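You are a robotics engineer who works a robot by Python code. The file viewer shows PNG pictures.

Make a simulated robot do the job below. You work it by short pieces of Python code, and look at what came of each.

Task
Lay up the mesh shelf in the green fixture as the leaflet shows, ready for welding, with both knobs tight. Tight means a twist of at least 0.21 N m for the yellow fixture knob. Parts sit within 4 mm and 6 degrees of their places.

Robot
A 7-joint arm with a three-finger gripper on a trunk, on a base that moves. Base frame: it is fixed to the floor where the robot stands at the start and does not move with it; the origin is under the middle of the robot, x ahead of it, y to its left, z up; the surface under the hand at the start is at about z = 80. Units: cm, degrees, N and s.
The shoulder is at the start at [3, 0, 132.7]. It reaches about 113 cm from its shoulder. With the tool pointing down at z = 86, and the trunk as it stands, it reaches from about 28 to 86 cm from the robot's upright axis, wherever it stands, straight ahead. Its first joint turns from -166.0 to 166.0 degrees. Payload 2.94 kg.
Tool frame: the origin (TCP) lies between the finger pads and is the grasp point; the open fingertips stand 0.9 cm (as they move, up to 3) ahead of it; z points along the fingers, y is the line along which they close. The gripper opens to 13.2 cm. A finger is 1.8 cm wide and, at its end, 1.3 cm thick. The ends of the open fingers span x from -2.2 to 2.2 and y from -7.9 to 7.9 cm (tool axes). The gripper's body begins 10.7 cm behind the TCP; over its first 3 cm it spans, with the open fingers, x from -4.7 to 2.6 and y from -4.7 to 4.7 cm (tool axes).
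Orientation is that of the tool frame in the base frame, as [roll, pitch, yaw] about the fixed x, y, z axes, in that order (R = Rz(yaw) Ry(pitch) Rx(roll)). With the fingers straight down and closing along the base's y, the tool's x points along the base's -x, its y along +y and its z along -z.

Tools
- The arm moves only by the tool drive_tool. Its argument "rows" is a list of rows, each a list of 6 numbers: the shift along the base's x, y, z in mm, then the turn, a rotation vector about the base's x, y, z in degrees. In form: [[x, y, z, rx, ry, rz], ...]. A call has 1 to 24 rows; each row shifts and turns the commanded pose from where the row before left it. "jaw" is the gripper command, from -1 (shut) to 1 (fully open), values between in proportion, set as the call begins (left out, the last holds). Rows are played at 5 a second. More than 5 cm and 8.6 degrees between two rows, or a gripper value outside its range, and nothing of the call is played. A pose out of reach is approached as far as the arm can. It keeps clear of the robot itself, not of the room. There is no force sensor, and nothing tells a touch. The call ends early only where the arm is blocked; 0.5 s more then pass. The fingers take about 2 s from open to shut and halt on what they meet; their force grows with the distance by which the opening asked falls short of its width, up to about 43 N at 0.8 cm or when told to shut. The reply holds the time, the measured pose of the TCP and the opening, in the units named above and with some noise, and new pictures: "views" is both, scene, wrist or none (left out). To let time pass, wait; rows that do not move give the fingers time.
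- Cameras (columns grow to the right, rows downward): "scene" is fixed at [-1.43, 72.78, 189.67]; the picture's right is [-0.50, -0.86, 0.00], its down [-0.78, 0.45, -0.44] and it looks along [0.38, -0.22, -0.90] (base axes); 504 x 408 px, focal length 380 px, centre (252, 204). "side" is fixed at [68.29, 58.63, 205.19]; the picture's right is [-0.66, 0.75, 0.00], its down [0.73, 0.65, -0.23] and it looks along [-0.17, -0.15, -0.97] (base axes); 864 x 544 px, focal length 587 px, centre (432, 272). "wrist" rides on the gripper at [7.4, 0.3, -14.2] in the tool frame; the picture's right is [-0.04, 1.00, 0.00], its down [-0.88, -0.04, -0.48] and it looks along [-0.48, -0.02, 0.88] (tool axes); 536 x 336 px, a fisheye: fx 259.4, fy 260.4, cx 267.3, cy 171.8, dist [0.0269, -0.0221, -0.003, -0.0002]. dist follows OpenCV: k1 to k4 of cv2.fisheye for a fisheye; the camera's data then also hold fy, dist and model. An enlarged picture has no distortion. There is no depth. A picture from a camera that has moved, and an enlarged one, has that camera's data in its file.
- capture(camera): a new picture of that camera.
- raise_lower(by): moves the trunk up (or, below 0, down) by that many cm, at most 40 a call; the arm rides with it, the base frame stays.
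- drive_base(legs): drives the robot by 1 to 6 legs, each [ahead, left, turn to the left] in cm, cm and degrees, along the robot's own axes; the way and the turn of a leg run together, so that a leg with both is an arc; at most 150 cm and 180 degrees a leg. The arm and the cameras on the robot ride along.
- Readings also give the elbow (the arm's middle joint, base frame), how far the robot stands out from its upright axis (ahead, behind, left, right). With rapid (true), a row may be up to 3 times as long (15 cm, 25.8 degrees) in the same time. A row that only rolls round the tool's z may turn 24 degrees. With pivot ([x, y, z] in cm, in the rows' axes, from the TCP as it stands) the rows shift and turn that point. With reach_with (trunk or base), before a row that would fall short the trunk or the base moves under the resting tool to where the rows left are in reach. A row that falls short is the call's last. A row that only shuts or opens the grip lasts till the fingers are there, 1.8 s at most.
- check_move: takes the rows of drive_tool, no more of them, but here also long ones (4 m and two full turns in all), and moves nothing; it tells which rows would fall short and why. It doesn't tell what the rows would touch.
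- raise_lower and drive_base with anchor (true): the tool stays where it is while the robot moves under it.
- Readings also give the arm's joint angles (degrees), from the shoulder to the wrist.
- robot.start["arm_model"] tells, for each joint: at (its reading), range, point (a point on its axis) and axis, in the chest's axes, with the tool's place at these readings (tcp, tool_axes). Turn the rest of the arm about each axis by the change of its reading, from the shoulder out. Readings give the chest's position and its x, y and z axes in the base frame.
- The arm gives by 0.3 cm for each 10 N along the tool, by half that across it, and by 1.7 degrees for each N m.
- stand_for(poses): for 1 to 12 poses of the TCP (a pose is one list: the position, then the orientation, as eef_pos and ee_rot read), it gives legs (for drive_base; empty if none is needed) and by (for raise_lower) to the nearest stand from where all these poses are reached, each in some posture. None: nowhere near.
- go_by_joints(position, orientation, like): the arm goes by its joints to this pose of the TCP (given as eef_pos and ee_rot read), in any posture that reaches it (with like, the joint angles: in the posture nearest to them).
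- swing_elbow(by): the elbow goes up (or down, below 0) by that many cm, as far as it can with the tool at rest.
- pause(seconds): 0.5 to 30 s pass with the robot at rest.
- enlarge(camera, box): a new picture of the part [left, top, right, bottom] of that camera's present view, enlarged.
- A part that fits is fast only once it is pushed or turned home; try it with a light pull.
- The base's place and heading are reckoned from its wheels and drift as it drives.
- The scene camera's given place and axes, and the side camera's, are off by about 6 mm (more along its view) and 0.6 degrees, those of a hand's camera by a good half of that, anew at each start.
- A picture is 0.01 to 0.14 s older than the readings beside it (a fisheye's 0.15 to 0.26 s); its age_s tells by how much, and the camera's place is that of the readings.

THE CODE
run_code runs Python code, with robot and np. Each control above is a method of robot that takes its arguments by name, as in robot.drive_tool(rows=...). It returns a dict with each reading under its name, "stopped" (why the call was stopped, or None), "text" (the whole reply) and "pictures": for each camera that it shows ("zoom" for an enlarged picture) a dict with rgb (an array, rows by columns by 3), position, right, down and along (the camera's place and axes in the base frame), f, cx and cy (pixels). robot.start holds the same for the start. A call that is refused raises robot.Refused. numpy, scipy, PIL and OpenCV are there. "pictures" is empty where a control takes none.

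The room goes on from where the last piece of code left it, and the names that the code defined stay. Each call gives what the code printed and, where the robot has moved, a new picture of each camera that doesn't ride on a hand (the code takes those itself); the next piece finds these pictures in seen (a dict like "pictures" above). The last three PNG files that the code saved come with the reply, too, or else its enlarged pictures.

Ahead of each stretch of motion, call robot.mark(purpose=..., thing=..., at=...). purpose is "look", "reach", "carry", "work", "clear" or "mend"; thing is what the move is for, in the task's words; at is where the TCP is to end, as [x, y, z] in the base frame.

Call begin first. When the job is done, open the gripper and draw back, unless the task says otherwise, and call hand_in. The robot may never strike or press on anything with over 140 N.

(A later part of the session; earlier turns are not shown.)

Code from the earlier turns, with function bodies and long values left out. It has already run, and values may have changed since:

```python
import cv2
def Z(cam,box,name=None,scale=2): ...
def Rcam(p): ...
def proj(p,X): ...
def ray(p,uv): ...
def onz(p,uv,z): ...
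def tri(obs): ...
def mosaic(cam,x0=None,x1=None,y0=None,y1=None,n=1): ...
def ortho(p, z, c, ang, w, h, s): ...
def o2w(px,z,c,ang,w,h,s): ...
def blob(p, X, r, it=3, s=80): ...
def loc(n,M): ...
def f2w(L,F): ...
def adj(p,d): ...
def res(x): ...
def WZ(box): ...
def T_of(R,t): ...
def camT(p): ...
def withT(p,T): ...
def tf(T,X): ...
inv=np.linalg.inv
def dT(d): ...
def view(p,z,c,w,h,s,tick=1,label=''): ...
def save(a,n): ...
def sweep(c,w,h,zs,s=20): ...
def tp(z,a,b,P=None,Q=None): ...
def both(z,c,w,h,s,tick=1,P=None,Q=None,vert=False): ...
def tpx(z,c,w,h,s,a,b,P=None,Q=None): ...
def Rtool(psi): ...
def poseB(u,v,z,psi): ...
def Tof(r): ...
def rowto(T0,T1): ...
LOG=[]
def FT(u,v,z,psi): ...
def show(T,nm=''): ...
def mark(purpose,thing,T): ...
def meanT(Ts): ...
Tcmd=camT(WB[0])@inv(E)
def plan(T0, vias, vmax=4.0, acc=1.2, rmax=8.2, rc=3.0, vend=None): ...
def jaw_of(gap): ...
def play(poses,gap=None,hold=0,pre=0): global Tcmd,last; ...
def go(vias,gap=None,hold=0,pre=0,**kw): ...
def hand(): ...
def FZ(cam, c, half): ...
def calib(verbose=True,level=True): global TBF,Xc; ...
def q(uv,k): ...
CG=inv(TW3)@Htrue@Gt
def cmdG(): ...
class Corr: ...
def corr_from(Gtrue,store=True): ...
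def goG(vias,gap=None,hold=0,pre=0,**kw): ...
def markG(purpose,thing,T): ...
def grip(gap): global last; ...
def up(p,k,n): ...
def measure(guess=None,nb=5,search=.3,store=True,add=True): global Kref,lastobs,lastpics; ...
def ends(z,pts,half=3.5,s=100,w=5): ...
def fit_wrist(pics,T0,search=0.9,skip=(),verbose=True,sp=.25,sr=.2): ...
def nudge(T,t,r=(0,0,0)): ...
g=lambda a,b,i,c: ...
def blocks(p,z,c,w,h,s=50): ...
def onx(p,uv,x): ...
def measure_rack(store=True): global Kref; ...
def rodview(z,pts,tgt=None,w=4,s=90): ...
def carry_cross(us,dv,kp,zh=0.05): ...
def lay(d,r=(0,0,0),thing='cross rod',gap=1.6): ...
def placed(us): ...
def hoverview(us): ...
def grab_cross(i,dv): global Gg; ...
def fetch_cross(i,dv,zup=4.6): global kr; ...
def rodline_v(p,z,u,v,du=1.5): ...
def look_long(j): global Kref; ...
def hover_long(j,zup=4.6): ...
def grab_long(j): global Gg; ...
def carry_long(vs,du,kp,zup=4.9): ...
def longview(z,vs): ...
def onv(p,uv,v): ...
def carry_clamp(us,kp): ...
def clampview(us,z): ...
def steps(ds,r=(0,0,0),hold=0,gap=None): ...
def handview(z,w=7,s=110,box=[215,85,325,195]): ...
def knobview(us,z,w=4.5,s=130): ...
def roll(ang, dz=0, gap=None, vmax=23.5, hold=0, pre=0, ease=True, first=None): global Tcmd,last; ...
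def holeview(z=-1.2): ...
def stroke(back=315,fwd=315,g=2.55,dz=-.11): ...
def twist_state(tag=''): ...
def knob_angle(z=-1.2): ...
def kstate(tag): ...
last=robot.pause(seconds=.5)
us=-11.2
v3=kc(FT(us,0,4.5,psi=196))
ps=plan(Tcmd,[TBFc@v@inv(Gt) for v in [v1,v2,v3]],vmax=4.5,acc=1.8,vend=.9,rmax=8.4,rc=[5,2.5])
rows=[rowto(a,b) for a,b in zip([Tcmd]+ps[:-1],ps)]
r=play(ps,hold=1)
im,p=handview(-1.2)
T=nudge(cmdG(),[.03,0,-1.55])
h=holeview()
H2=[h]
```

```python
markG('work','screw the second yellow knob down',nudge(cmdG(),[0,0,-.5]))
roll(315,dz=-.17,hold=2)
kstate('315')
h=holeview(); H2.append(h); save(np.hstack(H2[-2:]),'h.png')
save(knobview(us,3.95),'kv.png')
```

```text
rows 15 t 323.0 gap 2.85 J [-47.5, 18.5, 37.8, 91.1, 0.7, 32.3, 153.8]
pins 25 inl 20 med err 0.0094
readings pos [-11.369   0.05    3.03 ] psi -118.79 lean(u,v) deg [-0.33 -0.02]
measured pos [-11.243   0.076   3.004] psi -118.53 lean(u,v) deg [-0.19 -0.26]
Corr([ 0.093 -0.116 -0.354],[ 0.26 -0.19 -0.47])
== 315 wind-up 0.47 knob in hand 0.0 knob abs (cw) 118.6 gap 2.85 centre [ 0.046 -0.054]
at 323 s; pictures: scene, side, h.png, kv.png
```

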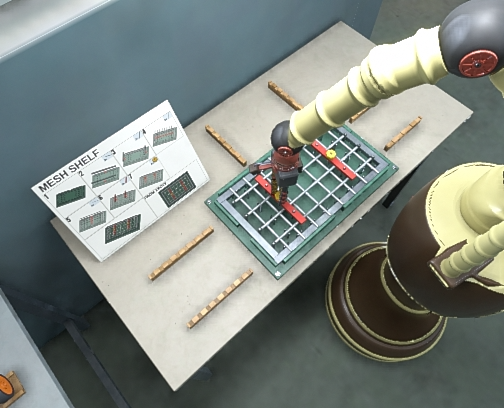

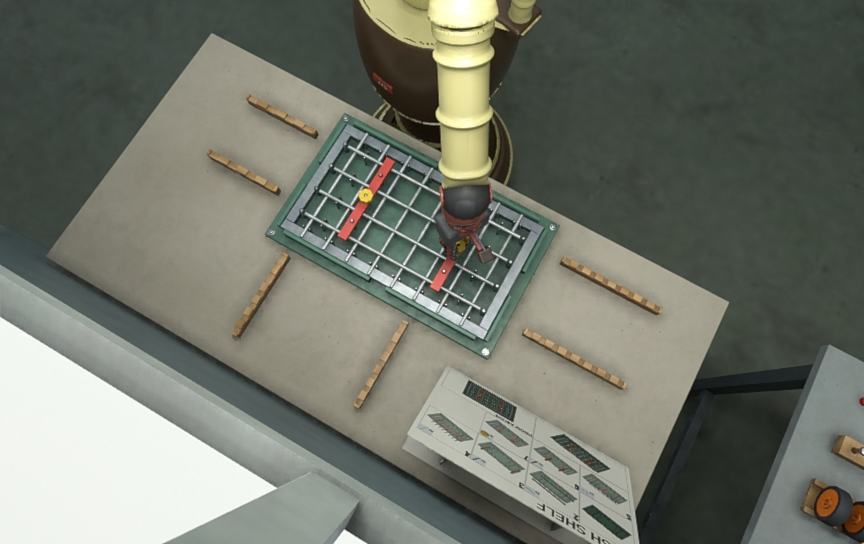

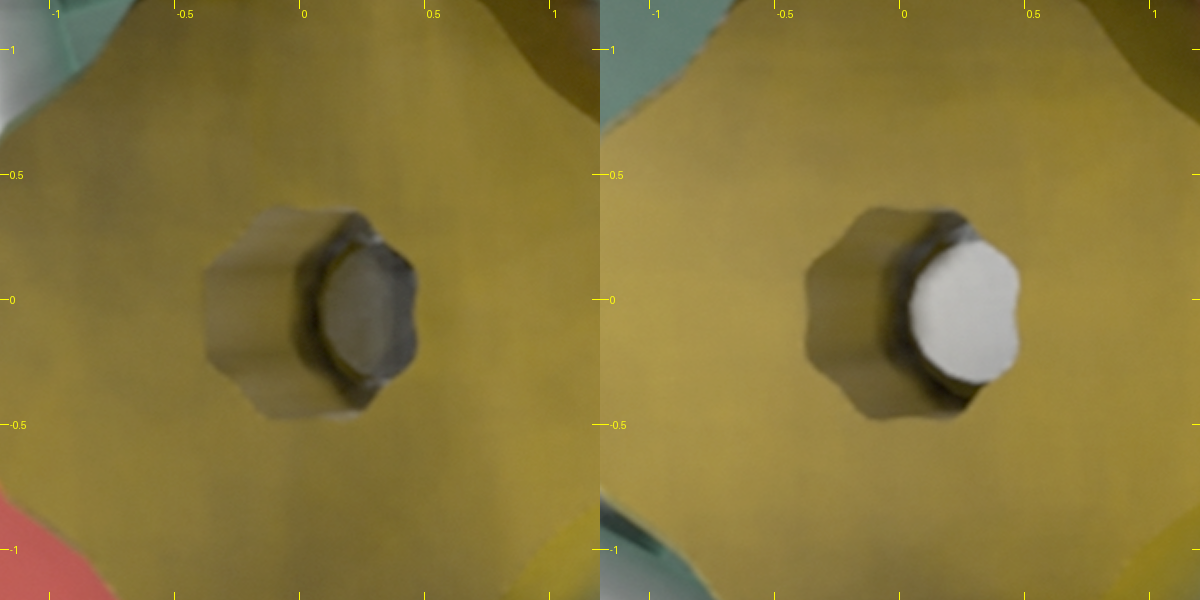

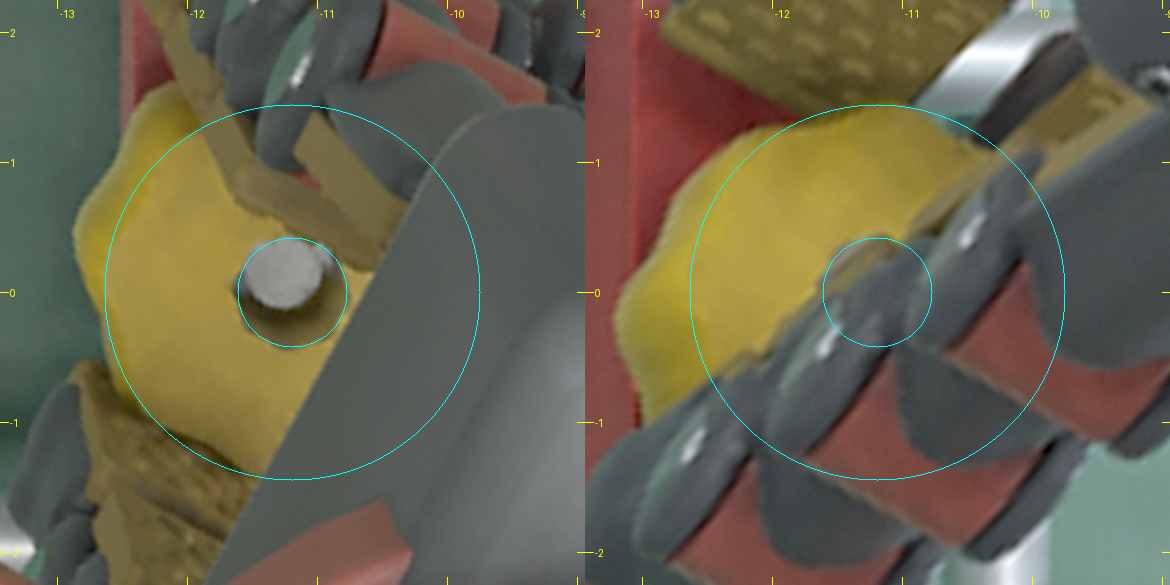

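```python
h0,h1=stroke(g=2.5,dz=-.09)
kstate('630')
H2+= [h0,h1]; save(np.hstack([h0,h1]),'h.png')
```

```text
grip t 324.3 gap 3.86 None
rows 15 t 327.8 gap 3.86 J [-47.7, 18.3, 38.0, 91.4, 0.0, 31.9, -160.6]
grip t 328.8 gap 2.84 None
rows 15 t 332.4 gap 2.86 J [-47.7, 18.5, 38.0, 91.5, 0.1, 31.6, 154.9]
pins 24 inl 20 med err 0.0122
readings pos [-11.22    0.016   2.791] psi -119.01 lean(u,v) deg [-0.15  0.  ]
measured pos [-11.19    0.048   2.739] psi -118.71 lean(u,v) deg [-0.1   0.07]
Corr([ 0.04  -0.088 -0.179],[-0.07 -0.1  -0.29])
== 630 wind-up 0.29 knob in hand -0.2 knob abs (cw) 118.5 gap 2.86 centre [ 0.042 -0.047]
at 332 s; pictures: scene, side, h.png
```

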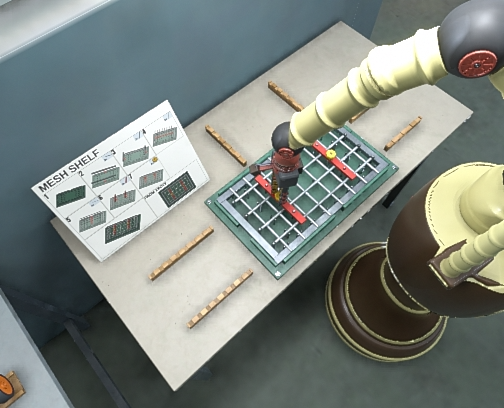

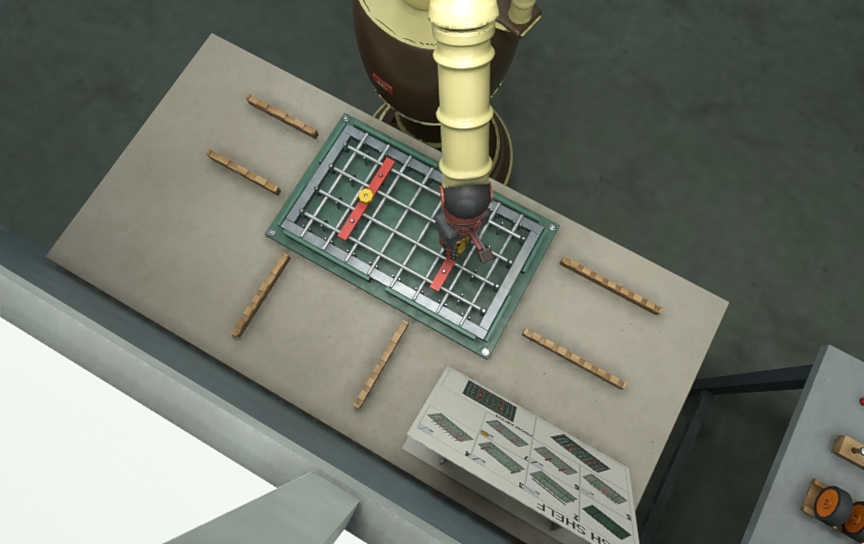

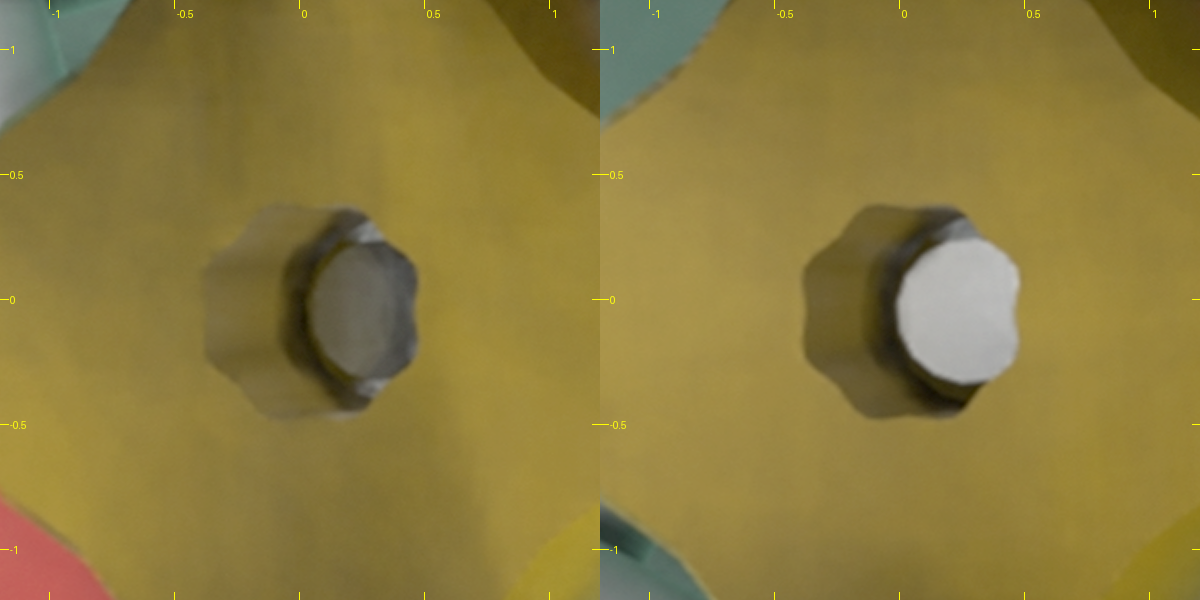

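```python
h0,h1=stroke(g=2.55,dz=-.11)
kstate('945')
H2+= [h0,h1]; save(np.hstack([h0,h1]),'h.png')
```

```text
grip t 333.2 gap 3.92 None
rows 15 t 336.7 gap 3.92 J [-47.7, 18.8, 37.8, 91.4, -0.2, 31.8, -160.2]
grip t 337.7 gap 2.87 None
rows 15 t 341.3 gap 2.87 J [-47.7, 18.8, 37.9, 91.4, 0.3, 31.5, 154.5]
pins 24 inl 21 med err 0.0136
readings pos [-11.108   0.052   2.596] psi -118.54 lean(u,v) deg [-0.06  0.03]
measured pos [-11.218   0.058   2.569] psi -118.78 lean(u,v) deg [-0.09 -0.04]
Corr([ 0.068 -0.098 -0.119],[ 0.04 -0.09 -0.22])
== 945 wind-up 0.22 knob in hand -0.0 knob abs (cw) 118.7 gap 2.87 centre [-0.012 -0.051]
at 341 s; pictures: scene, side, h.png
```

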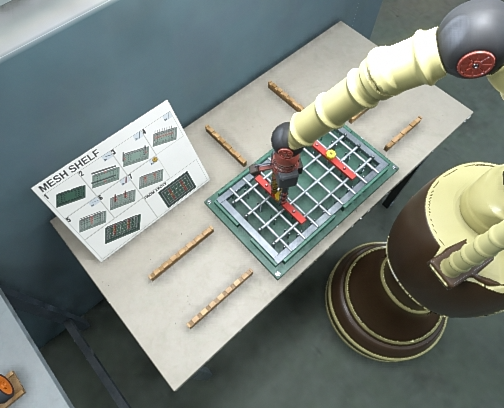

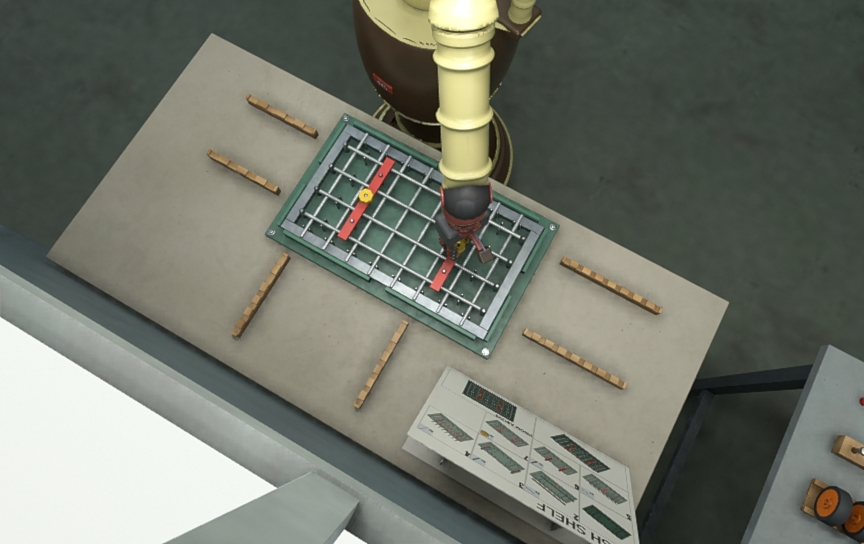

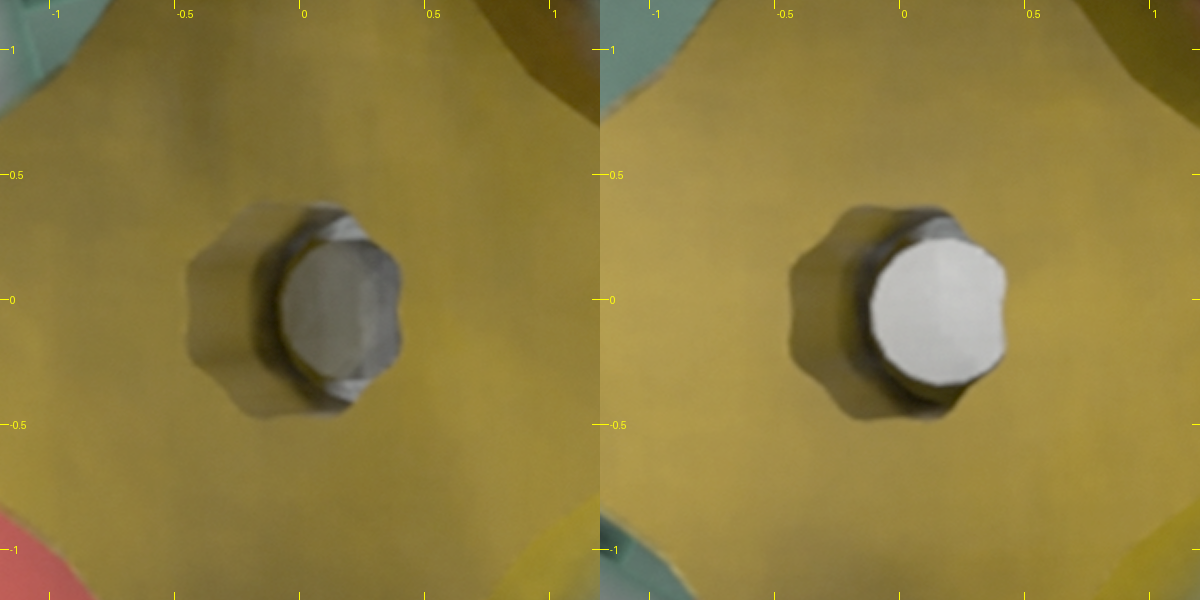

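```python
h0,h1=stroke(g=2.6,dz=-.08)
kstate('1260')
H2+= [h0,h1]; save(np.hstack([h0,h1]),'h.png')
```

```text
grip t 342.0 gap 3.93 None
rows 15 t 345.4 gap 3.93 J [-47.7, 18.9, 37.9, 91.0, 0.0, 32.1, -160.7]
grip t 347.1 gap 2.88 None
rows 15 t 350.6 gap 2.88 J [-47.5, 18.8, 38.1, 91.2, 0.6, 31.5, 154.0]
pins 25 inl 22 med err 0.0115
readings pos [-11.258   0.092   2.271] psi -118.71 lean(u,v) deg [-0.2  -0.24]
measured pos [-11.213   0.063   2.434] psi -118.36 lean(u,v) deg [-0.12 -0.09]
Corr([ 0.063 -0.103 -0.064],[ 0.09 -0.12 -0.64])
== 1260 wind-up 0.64 knob in hand -0.3 knob abs (cw) 118.1 gap 2.88 centre [-0.024 -0.052]
at 351 s; pictures: scene, side, h.png
```

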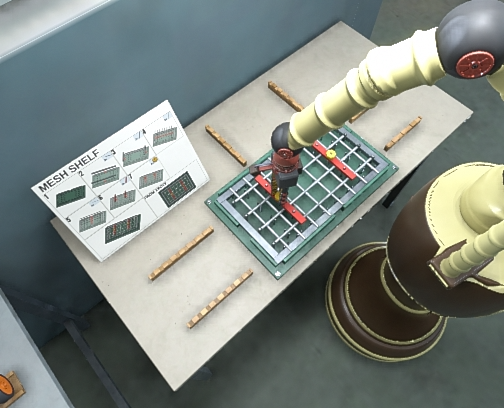

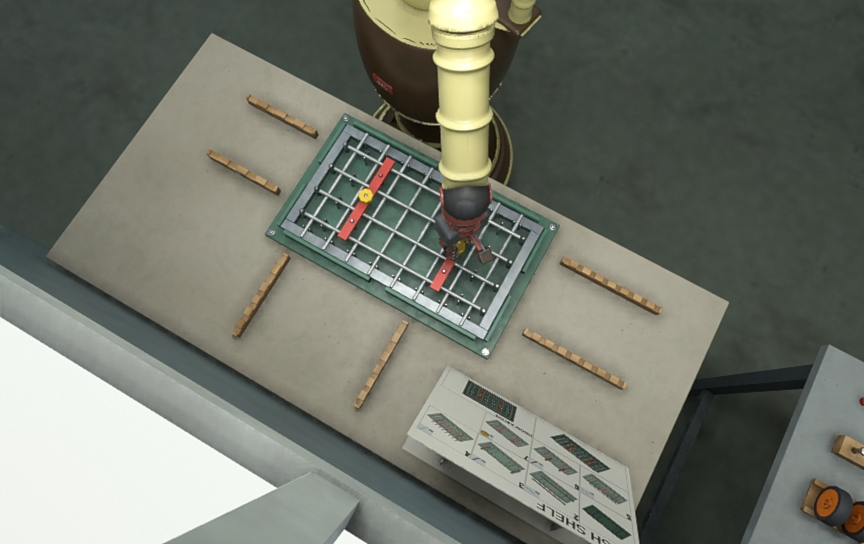

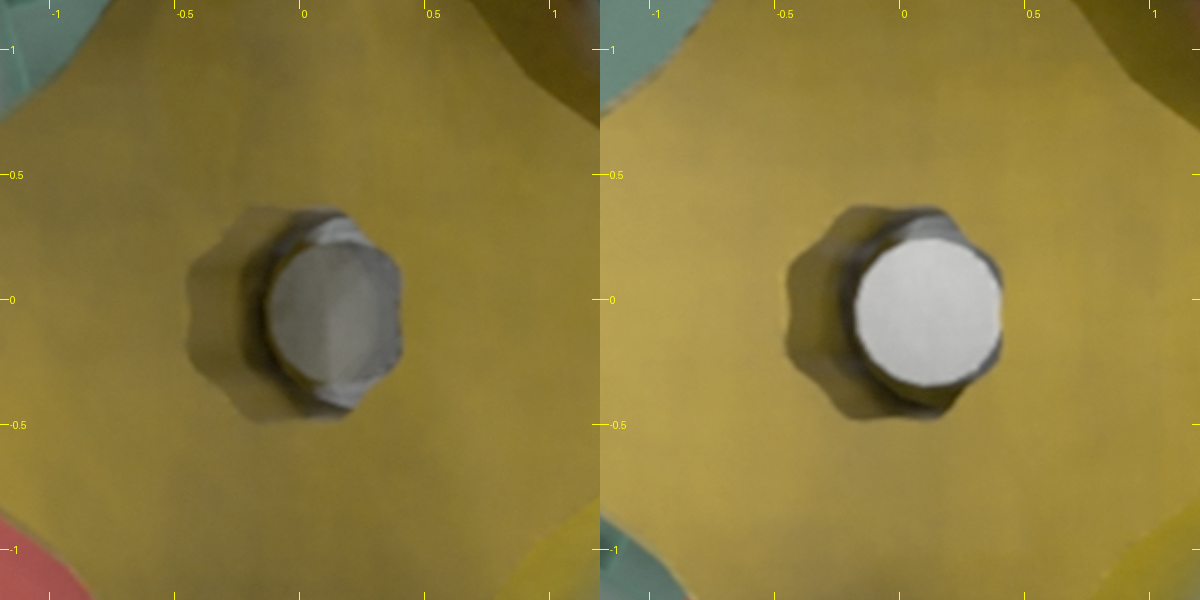

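```python
grip(3.9); roll(-315); grip(2.2)
h0=holeview(); print(knob_angle())
roll(200,dz=-.04,hold=4)
kstate('1460')
h1=holeview(); H2+= [h0,h1]; save(np.hstack([h0,h1]),'h.png')
```

```text
grip t 351.7 gap 3.94 None
rows 15 t 355.1 gap 3.94 J [-47.7, 18.9, 38.1, 91.1, 0.1, 31.8, -160.7]
grip t 356.5 gap 2.82 None
(np.float64(-0.017716110446702515), (np.float64(-0.0914078950324515), np.float64(-0.055970896393775095)), np.float64(0.01988366609037386))
rows 11 t 359.6 gap 2.82 J [-47.7, 18.8, 38.3, 91.2, 0.1, 31.4, 39.8]
pins 8 inl 8 med err 0.0076
readings pos [-10.987   0.027   2.408] psi -3.60 lean(u,v) deg [0.03 0.06]
measured pos [-10.618   0.209   2.671] psi -3.29 lean(u,v) deg [0.01 0.03]
Corr([-0.532 -0.249 -0.341],[-0.03  0.01 -0.71])
== 1460 wind-up 0.71 knob in hand 0.2 knob abs (cw) 3.5 gap 2.82 centre [-0.089 -0.05 ]
at 360 s; pictures: scene, side, h.png
```

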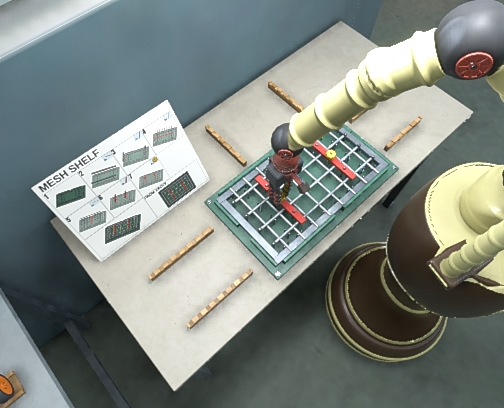

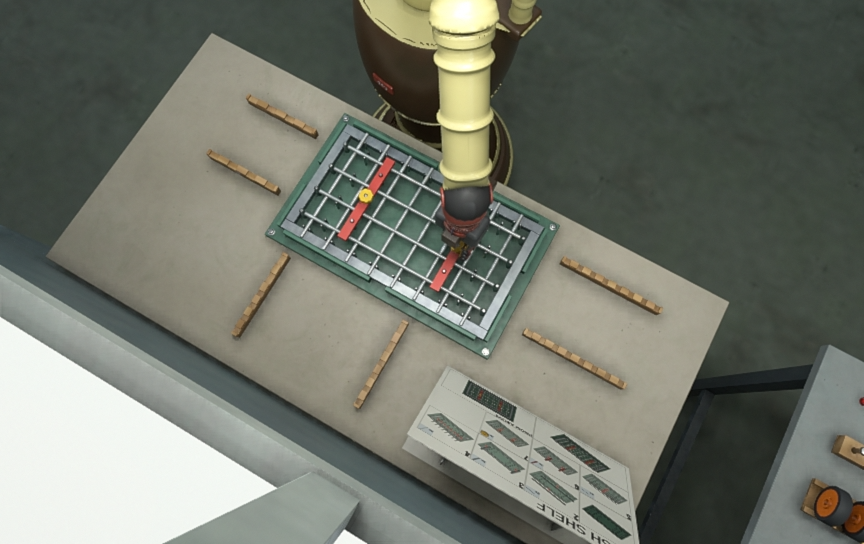

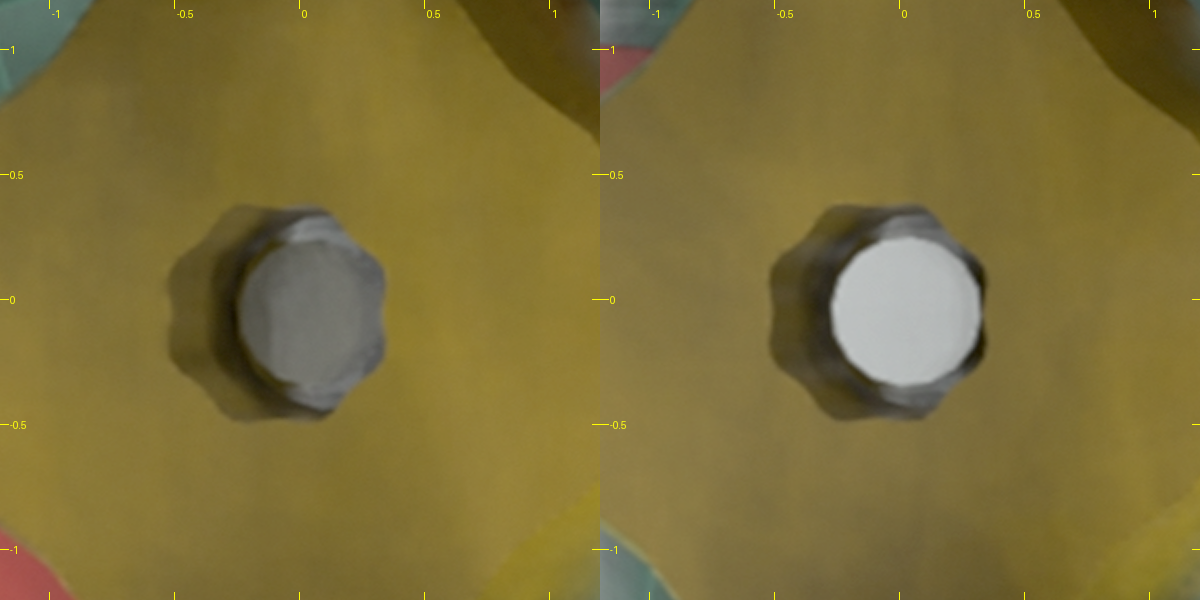

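```python
def gpsi():
    G=cmdG(); return np.degrees(np.arctan2(-G[1,1],-G[0,1]))
def kst(tag,z=2.38):
    g=FT(us,0.04,z,psi=gpsi()+.4)@inv(CG)
    TW,k=measure(guess=g,add=False,store=False); G=TW@CG; psi=np.degrees(np.arctan2(-G[1,1],-G[0,1])); a,c_,amp=knob_angle()
    print('==',tag,'wind-up %.2f'%-k.r[2],'knob in hand %.1f'%a,'knob abs (cw) %.1f'%(-psi+a),'gap',last['finger_gap'],'centre',np.round(c_,3))
kst('1460'); kst('1460')
def studoff(h):
    g=cv2.cvtColor(h,cv2.COLOR_RGB2HSV).astype(float)
    m=((g[...,1]<40)&(g[...,2]>np.percentile(g[270:350,290:340,2],50)*.8)).astype(np.uint8); m[:200]=0; m[420:]=0; m[:,:180]=0; m[:,420:]=0
    m=cv2.morphologyEx(m,cv2.MORPH_OPEN,np.ones((25,25),np.uint8)); ys,xs=np.nonzero(m); return xs.mean(),ys.mean(),np.sqrt(len(xs)/np.pi)
print(studoff(h1))
print([t for t in LOG[-3:]])
```

```text
pins 10 inl 2 med err 0.0614
readings pos [-11.2    0.04   2.38] psi -3.60 lean(u,v) deg [0. 0.]
measured pos [-11.323   0.05    2.13 ] psi -3.61 lean(u,v) deg [-0.07  0.04]
Corr([ 0.173 -0.09   0.2  ],[-0.04 -0.07 -0.39])
== 1460 wind-up 0.39 knob in hand 0.4 knob abs (cw) 4.0 gap 2.82 centre [-0.089 -0.05 ]
pins 10 inl 2 med err 0.0621
readings pos [-11.2    0.04   2.38] psi -3.60 lean(u,v) deg [0. 0.]
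measured pos [-11.324   0.051   2.129] psi -3.61 lean(u,v) deg [-0.07  0.04]
Corr([ 0.174 -0.091  0.201],[-0.04 -0.07 -0.39])
== 1460 wind-up 0.39 knob in hand 0.1 knob abs (cw) 3.7 gap 2.82 centre [-0.088 -0.05 ]
(np.float64(305.45388364117684), np.float64(311.0027074183262), np.float64(72.73670750220128))
["time: 355.1\neef_pos: [39.4, 40.15, 89.8]\nee_rot: [180.0, 0.2, 28.3]\nfinger_gap: 3.94\njoint angles: [-47.7, 18.9, 38.1, 91.1, 0.1, 31.8, -160.7]\nelbow: [21.98, 20.9, 149.97]\njoints allow a turn about the tool's z of: [330.0, -10.0]\ntrunk travel left (down, up): [-26.1, 27.9]\nrobot x, y, heading: [-0.21, 0.53, -0.1]\nstands out: [48.5, 27.0, 46.8, 27.0]\nchest position: [0.51, 0.49, 119.84]\nchest axes: [[1.0, 0.0, -0.0036], [0.0, 1.0, -0.0042], [0.0036, 0.0042, 1.0]]", "time: 356.5\neef_pos: [39.46, 40.17, 89.72]\nee_rot: [180.0, 0.2, 28.3]\nfinger_gap: 2.82\njoint angles: [-47.7, 19.0, 38.1, 91.0, 0.3, 31.8, -160.8]\nelbow: [22.14, 20.73, 149.72]\njoints allow a turn about the tool's z of: [330.0, -10.0]\ntrunk travel left (down, up): [-26.1, 27.9]\nrobot x, y, heading: [-0.21, 0.53, -0.1]\nstands out: [48.5, 27.0, 46.9, 27.0]\nchest position: [0.42, 0.53, 119.86]\nchest axes: [[1.0, 0.0, -0.0037], [0.0, 1.0, -0.0049], [0.0037, 0.0049, 1.0]]", "time: 359.6\neef_pos: [39.21, 40.19, 89.58]\nee_rot: [180.0, -0.1, -172.3]\nfinger_gap: 2.82\njoint angles: [-47.7, 18.8, 38.3, 91.2, 0.1, 31.4, 39.8]\nelbow: [22.16, 20.74, 149.93]\njoints allow a turn about the tool's z of: [130.0, -210.0]\ntrunk travel left (down, up): [-26.1, 27.9]\nrobot x, y, heading: [-0.21, 0.53, -0.1]\nstands out: [46.0, 27.0, 46.8, 27.0]\nchest position: [0.31, 0.67, 119.8]\nchest axes: [[1.0, 0.0, -0.0032], [0.0, 1.0, -0.0054], [0.0032, 0.0054, 1.0]]"]
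at 360 s; pictures: 1136_zoom.png, 1137_zoom.png, 1138_zoom.png
```

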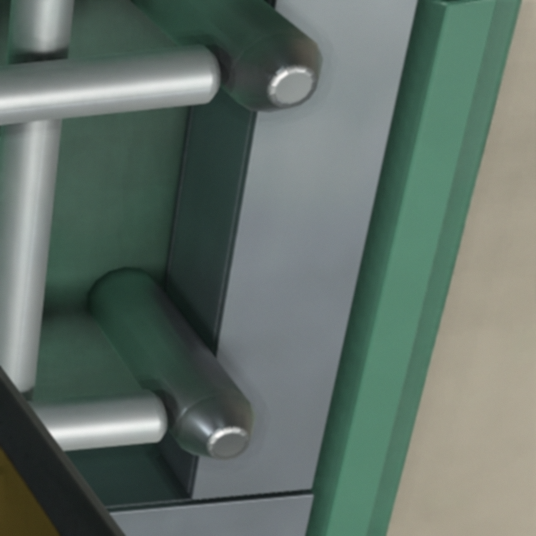

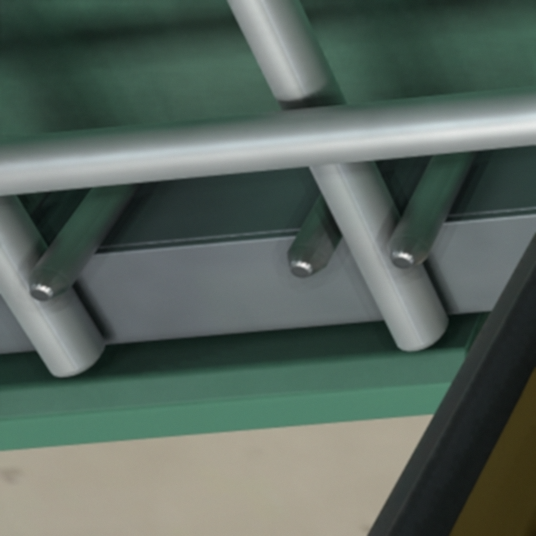

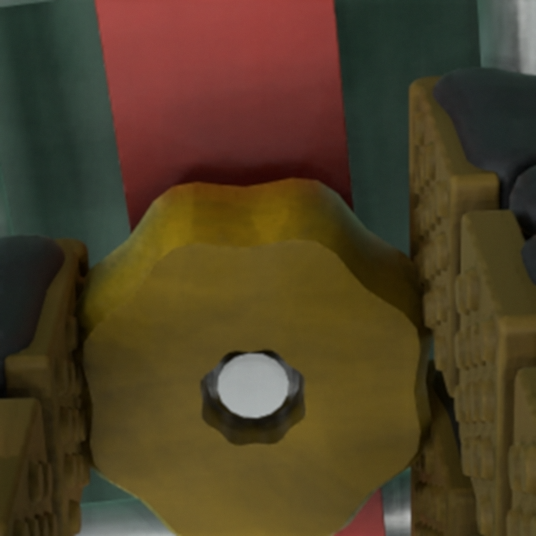

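```python
roll(55,dz=-.01,vmax=11,ease=False,hold=4)
kst('1515')
h1=holeview(); H2+= [h1]; save(h1,'h.png'); print(studoff(h1)); print(last['ee_rot'])
save(robot.capture(camera='wrist')['pictures']['wrist']['rgb'],'w.png')
```

```text
rows 5 t 361.5 gap 2.82 J [-47.6, 18.8, 38.3, 91.2, 0.4, 31.3, 94.1]
pins 22 inl 21 med err 0.0114
readings pos [-11.2    0.04   2.38] psi -58.60 lean(u,v) deg [0. 0.]
measured pos [-11.269   0.003   2.247] psi -58.92 lean(u,v) deg [-0.03  0.18]
Corr([ 0.119 -0.043  0.073],[-0.18 -0.03 -0.08])
== 1515 wind-up 0.08 knob in hand 0.0 knob abs (cw) 58.9 gap 2.82 centre [-0.085 -0.052]
(np.float64(304.9404606434762), np.float64(311.70728956428826), np.float64(73.22737427118453))
[179.9, -0.1, 133.2]
at 362 s; pictures: scene, side, h.png, w.png
```

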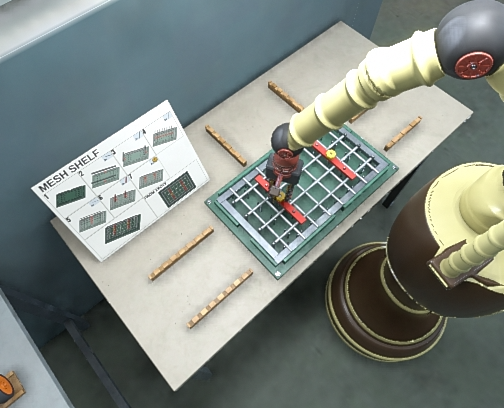

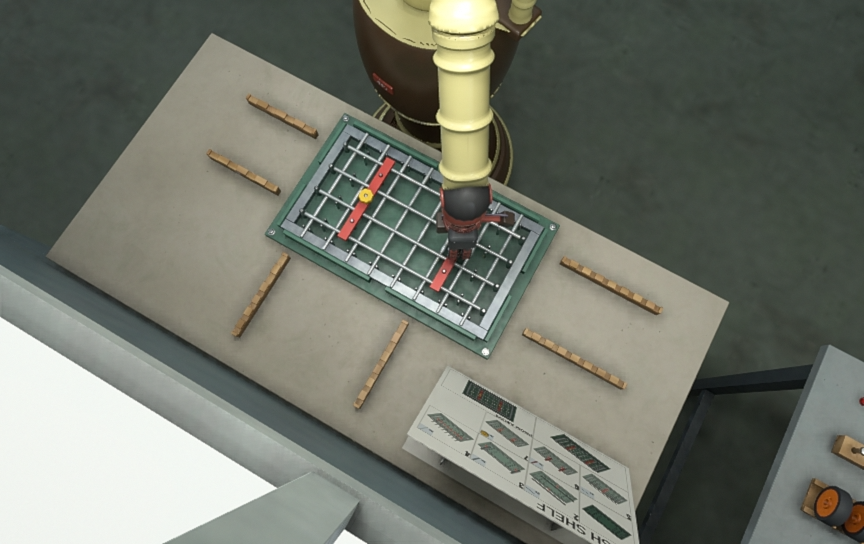

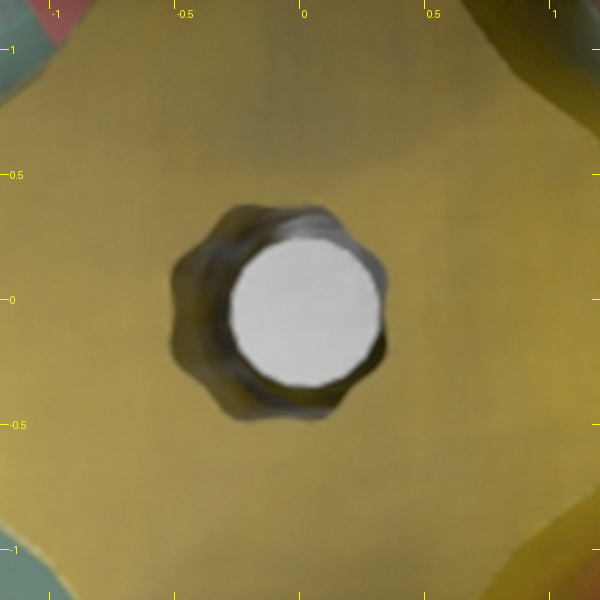

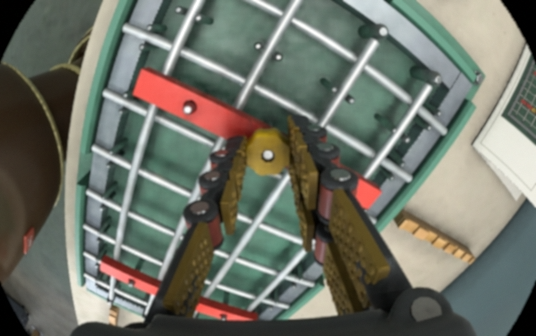

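```python
roll(40,dz=-.01,vmax=8,ease=False,hold=4)
kst('1555',z=2.27)
h1=holeview(); H2+= [h1]; save(h1,'h.png'); print(studoff(h1)); print(last['ee_rot'])
```

```text
rows 5 t 363.4 gap 2.89 J [-47.6, 18.8, 38.2, 91.3, 0.6, 31.3, 133.5]
pins 21 inl 18 med err 0.0136
readings pos [-11.2    0.04   2.27] psi -98.60 lean(u,v) deg [ 0. -0.]
measured pos [-11.224   0.046   2.251] psi -98.44 lean(u,v) deg [-0.23 -0.16]
Corr([ 0.074 -0.086  0.059],[ 0.16 -0.23 -0.56])
== 1555 wind-up 0.56 knob in hand -1.2 knob abs (cw) 97.3 gap 2.89 centre [-0.057 -0.055]
(np.float64(309.91307696865556), np.float64(310.49558570836047), np.float64(73.29471979019931))
[-179.8, -0.2, 93.6]
at 363 s; pictures: scene, side, h.png
```

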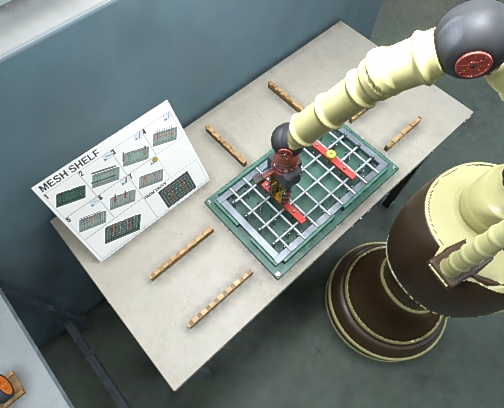

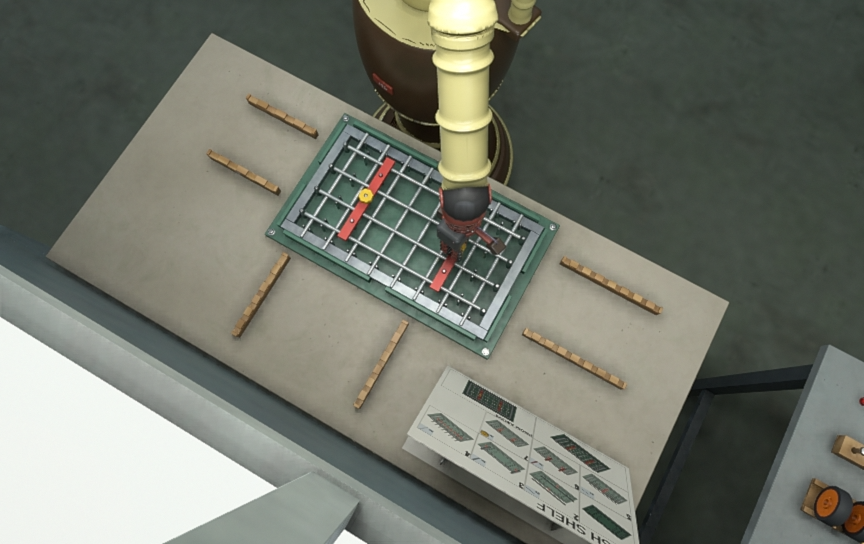

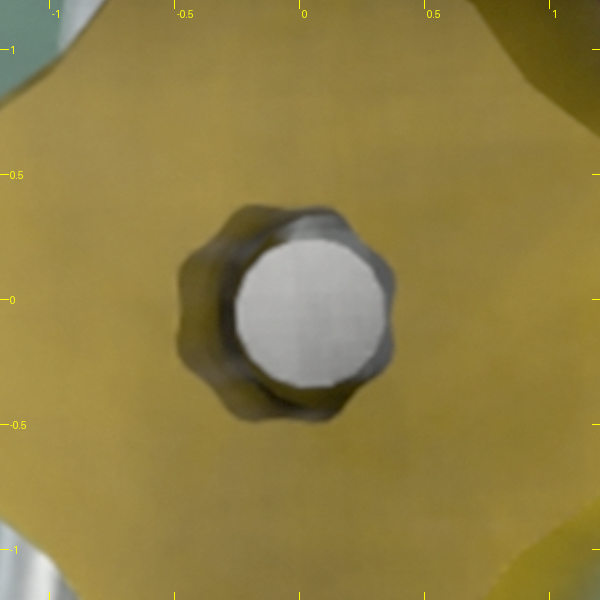

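```python
import re
for t in LOG[-48:]:
    tm=re.search(r'time: ([\d.]+)',t).group(1); g=re.search(r'finger_gap: ([\d.]+)',t).group(1); J=re.search(r'joint angles: (\[.*?\])',t).group(1); e=re.search(r'ee_rot: (\[.*?\])',t).group(1)
    print(tm,g,J,e)
kst('1555 again',z=2.27)
```

```text
269.2 2.88 [-23.7, 8.8, 42.8, 103.9, 0.5, 24.2, 154.5] [-179.8, -0.1, 48.8]
270.1 3.91 [-23.8, 8.9, 42.8, 103.9, 0.4, 24.2, 154.2] [-179.9, -0.1, 49.1]
273.5 3.91 [-23.8, 8.9, 42.7, 103.8, 0.2, 24.5, -160.6] [180.0, 0.1, 4.2]
274.5 2.88 [-23.9, 9.0, 42.7, 103.8, 0.0, 24.5, -160.4] [179.9, 0.2, 4.3]
276.6 2.83 [-23.8, 8.7, 42.9, 104.0, 0.6, 23.8, -25.6] [-180.0, 0.5, -131.1]
277.9 2.88 [-23.9, 8.8, 42.9, 103.9, 0.0, 23.9, 24.9] [179.8, 0.2, 179.1]
279.2 2.88 [-23.9, 8.8, 42.8, 104.0, -0.2, 23.9, 70.2] [179.8, 0.1, 133.8]
280.7 2.88 [-24.0, 9.1, 42.7, 103.8, -0.4, 24.2, 140.6] [179.9, 0.3, 63.8]
281.5 3.91 [-24.1, 9.2, 42.7, 103.8, -0.5, 24.2, 140.3] [179.9, 0.3, 64.2]
284.7 3.91 [-23.9, 9.2, 42.4, 104.1, -0.1, 24.1, -130.4] [179.9, 0.0, -25.7]
285.4 2.85 [-24.0, 9.3, 42.3, 104.0, -0.1, 24.3, -130.3] [179.8, 0.0, -25.7]
287.3 2.85 [-23.8, 9.3, 42.3, 104.1, 0.6, 23.9, -20.9] [179.8, 0.1, -135.9]
288.8 2.85 [-23.9, 9.3, 42.3, 104.1, -0.3, 24.0, 50.2] [-179.9, 0.0, 154.0]
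290.7 2.9 [-24.0, 9.2, 42.5, 104.0, -0.2, 24.0, 155.1] [179.9, 0.2, 49.1]
291.7 3.98 [-24.0, 9.3, 42.5, 103.9, -0.3, 24.2, 155.2] [179.9, 0.3, 49.1]
293.1 3.98 [-23.9, 9.3, 42.5, 103.9, -0.2, 24.2, 95.0] [-179.9, 0.1, 109.2]
294.6 2.83 [-24.0, 9.2, 42.5, 104.0, -0.3, 24.1, 95.1] [-179.9, 0.1, 109.2]
295.8 2.83 [-24.0, 9.2, 42.5, 104.0, -0.2, 24.1, 104.6] [-179.9, 0.2, 99.6]
296.8 2.83 [-23.9, 9.2, 42.5, 104.0, -0.1, 24.1, 116.4] [180.0, 0.1, 87.8]
297.5 2.83 [-23.9, 9.0, 42.6, 104.1, -0.1, 24.1, 116.6] [180.0, 0.1, 87.4]
298.7 4.14 [-24.0, 9.0, 42.3, 104.1, -0.2, 24.6, 117.2] [-180.0, 0.1, 86.9]
300.2 2.9 [-23.9, 8.8, 42.3, 104.1, -0.1, 24.5, 117.0] [179.9, 0.0, 87.0]
302.1 2.9 [-23.9, 8.7, 42.4, 104.2, -0.2, 24.3, 136.4] [179.9, -0.1, 67.6]
303.1 4.19 [-23.9, 8.8, 42.5, 104.2, -0.2, 24.3, 136.9] [179.9, 0.1, 67.1]
309.2 4.19 [13.4, 72.7, 8.9, 32.1, 0.1, 66.1, -76.6] [179.8, -0.1, -116.8]
311.0 4.19 [13.3, 73.8, 9.4, 31.9, 0.1, 64.8, -76.6] [179.8, -0.1, -116.8]
312.1 2.85 [13.3, 73.6, 9.4, 32.1, 0.1, 64.7, -76.6] [179.8, -0.1, -116.8]
317.9 2.85 [-47.6, 17.2, 37.2, 91.8, 0.0, 33.7, -160.5] [179.8, 0.3, 28.1]
319.5 2.85 [-47.6, 18.3, 37.8, 91.3, 0.4, 32.2, -160.8] [-179.7, 0.1, 28.1]
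323.0 2.85 [-47.5, 18.5, 37.8, 91.1, 0.7, 32.3, 153.8] [-179.8, -0.1, 73.1]
324.3 3.86 [-47.7, 18.5, 38.0, 91.2, -0.3, 32.0, 154.8] [179.8, 0.1, 73.2]
327.8 3.86 [-47.7, 18.3, 38.0, 91.4, 0.0, 31.9, -160.6] [179.9, 0.0, 28.3]
328.8 2.84 [-47.6, 18.5, 38.0, 91.2, 0.2, 32.2, -160.9] [-180.0, 0.2, 28.4]
332.4 2.86 [-47.7, 18.5, 38.0, 91.5, 0.1, 31.6, 154.9] [179.9, -0.3, 72.8]
333.2 3.92 [-47.7, 18.7, 37.9, 91.3, 0.1, 31.8, 154.6] [180.0, 0.1, 73.0]
336.7 3.92 [-47.7, 18.8, 37.8, 91.4, -0.2, 31.8, -160.2] [179.8, 0.0, 28.2]
337.7 2.87 [-47.8, 18.8, 37.7, 91.4, -0.1, 31.8, -160.3] [179.8, 0.0, 28.2]
341.3 2.87 [-47.7, 18.8, 37.9, 91.4, 0.3, 31.5, 154.5] [180.0, -0.2, 72.9]
342.0 3.93 [-47.6, 18.9, 37.8, 91.3, 0.2, 31.6, 154.3] [-179.9, 0.0, 73.2]
345.4 3.93 [-47.7, 18.9, 37.9, 91.0, 0.0, 32.1, -160.7] [179.8, 0.2, 28.3]
347.1 2.88 [-47.6, 18.7, 38.1, 91.3, 0.5, 31.5, -161.2] [-179.9, -0.1, 28.3]
350.6 2.88 [-47.5, 18.8, 38.1, 91.2, 0.6, 31.5, 154.0] [-179.8, -0.2, 73.0]
351.7 3.94 [-47.8, 18.9, 38.1, 91.2, -0.4, 31.4, 155.1] [179.7, 0.1, 73.1]
355.1 3.94 [-47.7, 18.9, 38.1, 91.1, 0.1, 31.8, -160.7] [180.0, 0.2, 28.3]
356.5 2.82 [-47.7, 19.0, 38.1, 91.0, 0.3, 31.8, -160.8] [180.0, 0.2, 28.3]
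359.6 2.82 [-47.7, 18.8, 38.3, 91.2, 0.1, 31.4, 39.8] [180.0, -0.1, -172.3]
361.5 2.82 [-47.6, 18.8, 38.3, 91.2, 0.4, 31.3, 94.1] [179.9, -0.1, 133.2]
363.4 2.89 [-47.6, 18.8, 38.2, 91.3, 0.6, 31.3, 133.5] [-179.8, -0.2, 93.6]
pins 21 inl 18 med err 0.0143
readings pos [-11.2    0.04   2.27] psi -98.60 lean(u,v) deg [ 0. -0.]
measured pos [-11.224   0.045   2.252] psi -98.44 lean(u,v) deg [-0.23 -0.17]
Corr([ 0.074 -0.086  0.058],[ 0.16 -0.23 -0.56])
== 1555 again wind-up 0.56 knob in hand -1.1 knob abs (cw) 97.4 gap 2.89 centre [-0.056 -0.055]
at 363 s; pictures: 1164_zoom.png, 1165_zoom.png, 1166_zoom.png
```

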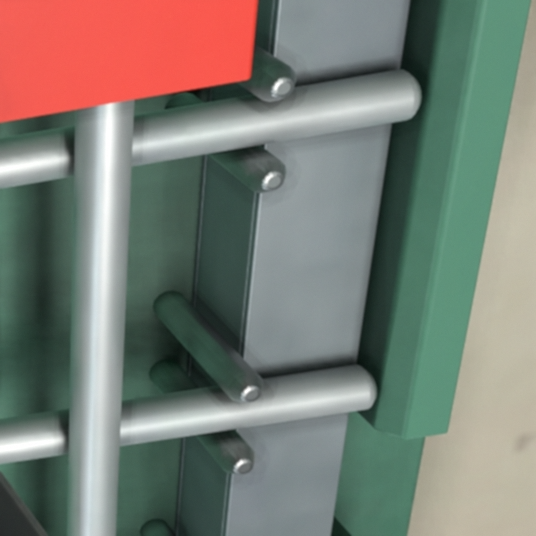

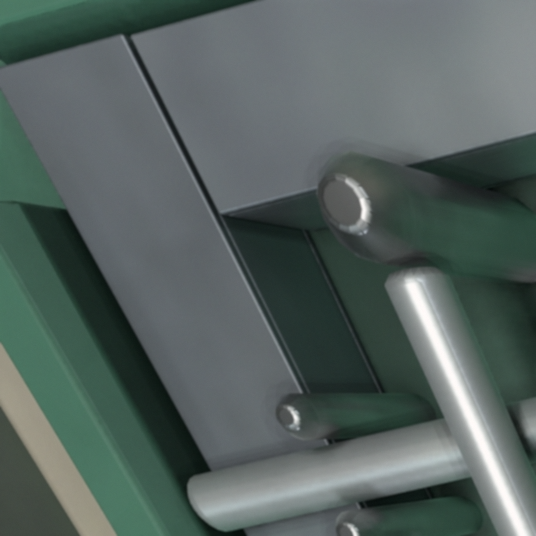

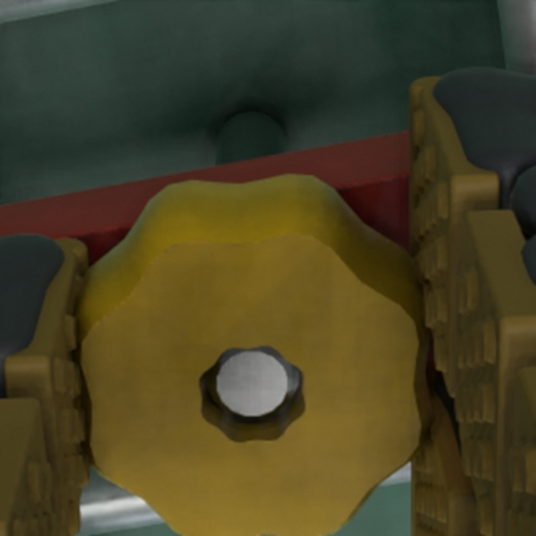

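```python
roll(20.5,dz=0,vmax=4.2,ease=False,hold=5)
kst('1575',z=2.25)
h1=holeview(); H2+= [h1]; save(h1,'h.png'); print(studoff(h1)); print(last['ee_rot'])
```

```text
rows 5 t 365.5 gap 2.95 J [-47.7, 18.7, 38.3, 91.5, 0.1, 30.9, 154.4]
pins 24 inl 19 med err 0.0123
readings pos [-11.2    0.04   2.25] psi -119.10 lean(u,v) deg [ 0. -0.]
measured pos [-11.192   0.044   2.233] psi -118.78 lean(u,v) deg [-0.09  0.09]
Corr([ 0.042 -0.084  0.077],[-0.09 -0.09 -0.72])
== 1575 wind-up 0.72 knob in hand -3.7 knob abs (cw) 115.1 gap 2.95 centre [-0.045 -0.049]
(np.float64(313.3122641509434), np.float64(310.5938089622642), np.float64(73.47472810209705))
[179.9, -0.3, 73.3]
at 366 s; pictures: scene, side, h.png
```

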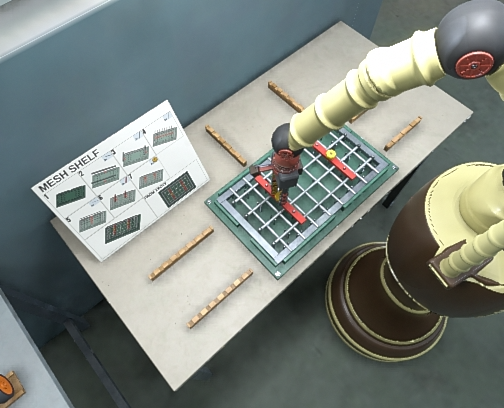

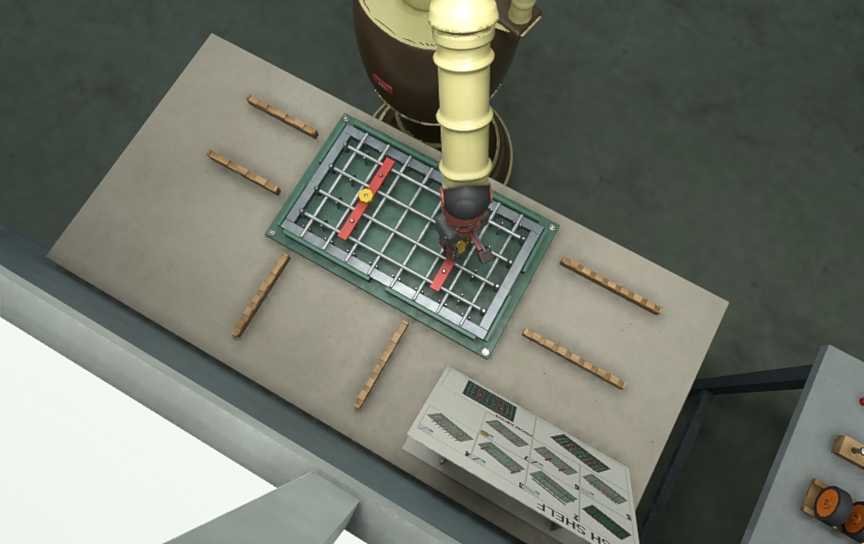

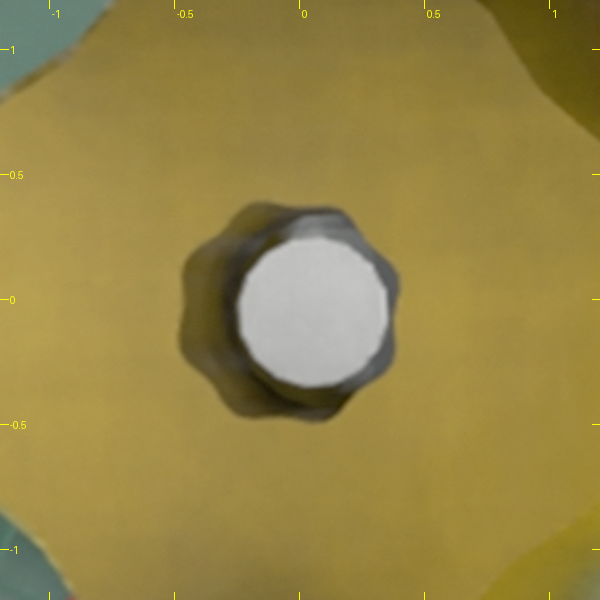

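```python
roll(11,dz=0,vmax=3.8,ease=False,hold=5)
kst('1586',z=2.24)
h1=holeview(); H2+= [h1]; save(h1,'h.png'); print(studoff(h1)); print(last['ee_rot'])
```

```text
rows 3 t 367.2 gap 2.95 J [-47.7, 19.0, 38.2, 91.2, 0.2, 31.5, 165.8]
pins 21 inl 19 med err 0.0182
readings pos [-11.2    0.04   2.24] psi -130.10 lean(u,v) deg [ 0. -0.]
measured pos [-11.168  -0.076   2.205] psi -130.33 lean(u,v) deg [ 0.03 -0.19]
Corr([0.018 0.036 0.105],[ 0.19  0.03 -0.17])
== 1586 wind-up 0.17 knob in hand -14.7 knob abs (cw) 115.6 gap 2.95 centre [0.022 0.021]
(np.float64(330.4923148579413), np.float64(292.8532836516069), np.float64(73.94112931983652))
[-179.9, 0.1, 61.7]
at 367 s; pictures: scene, side, h.png
```

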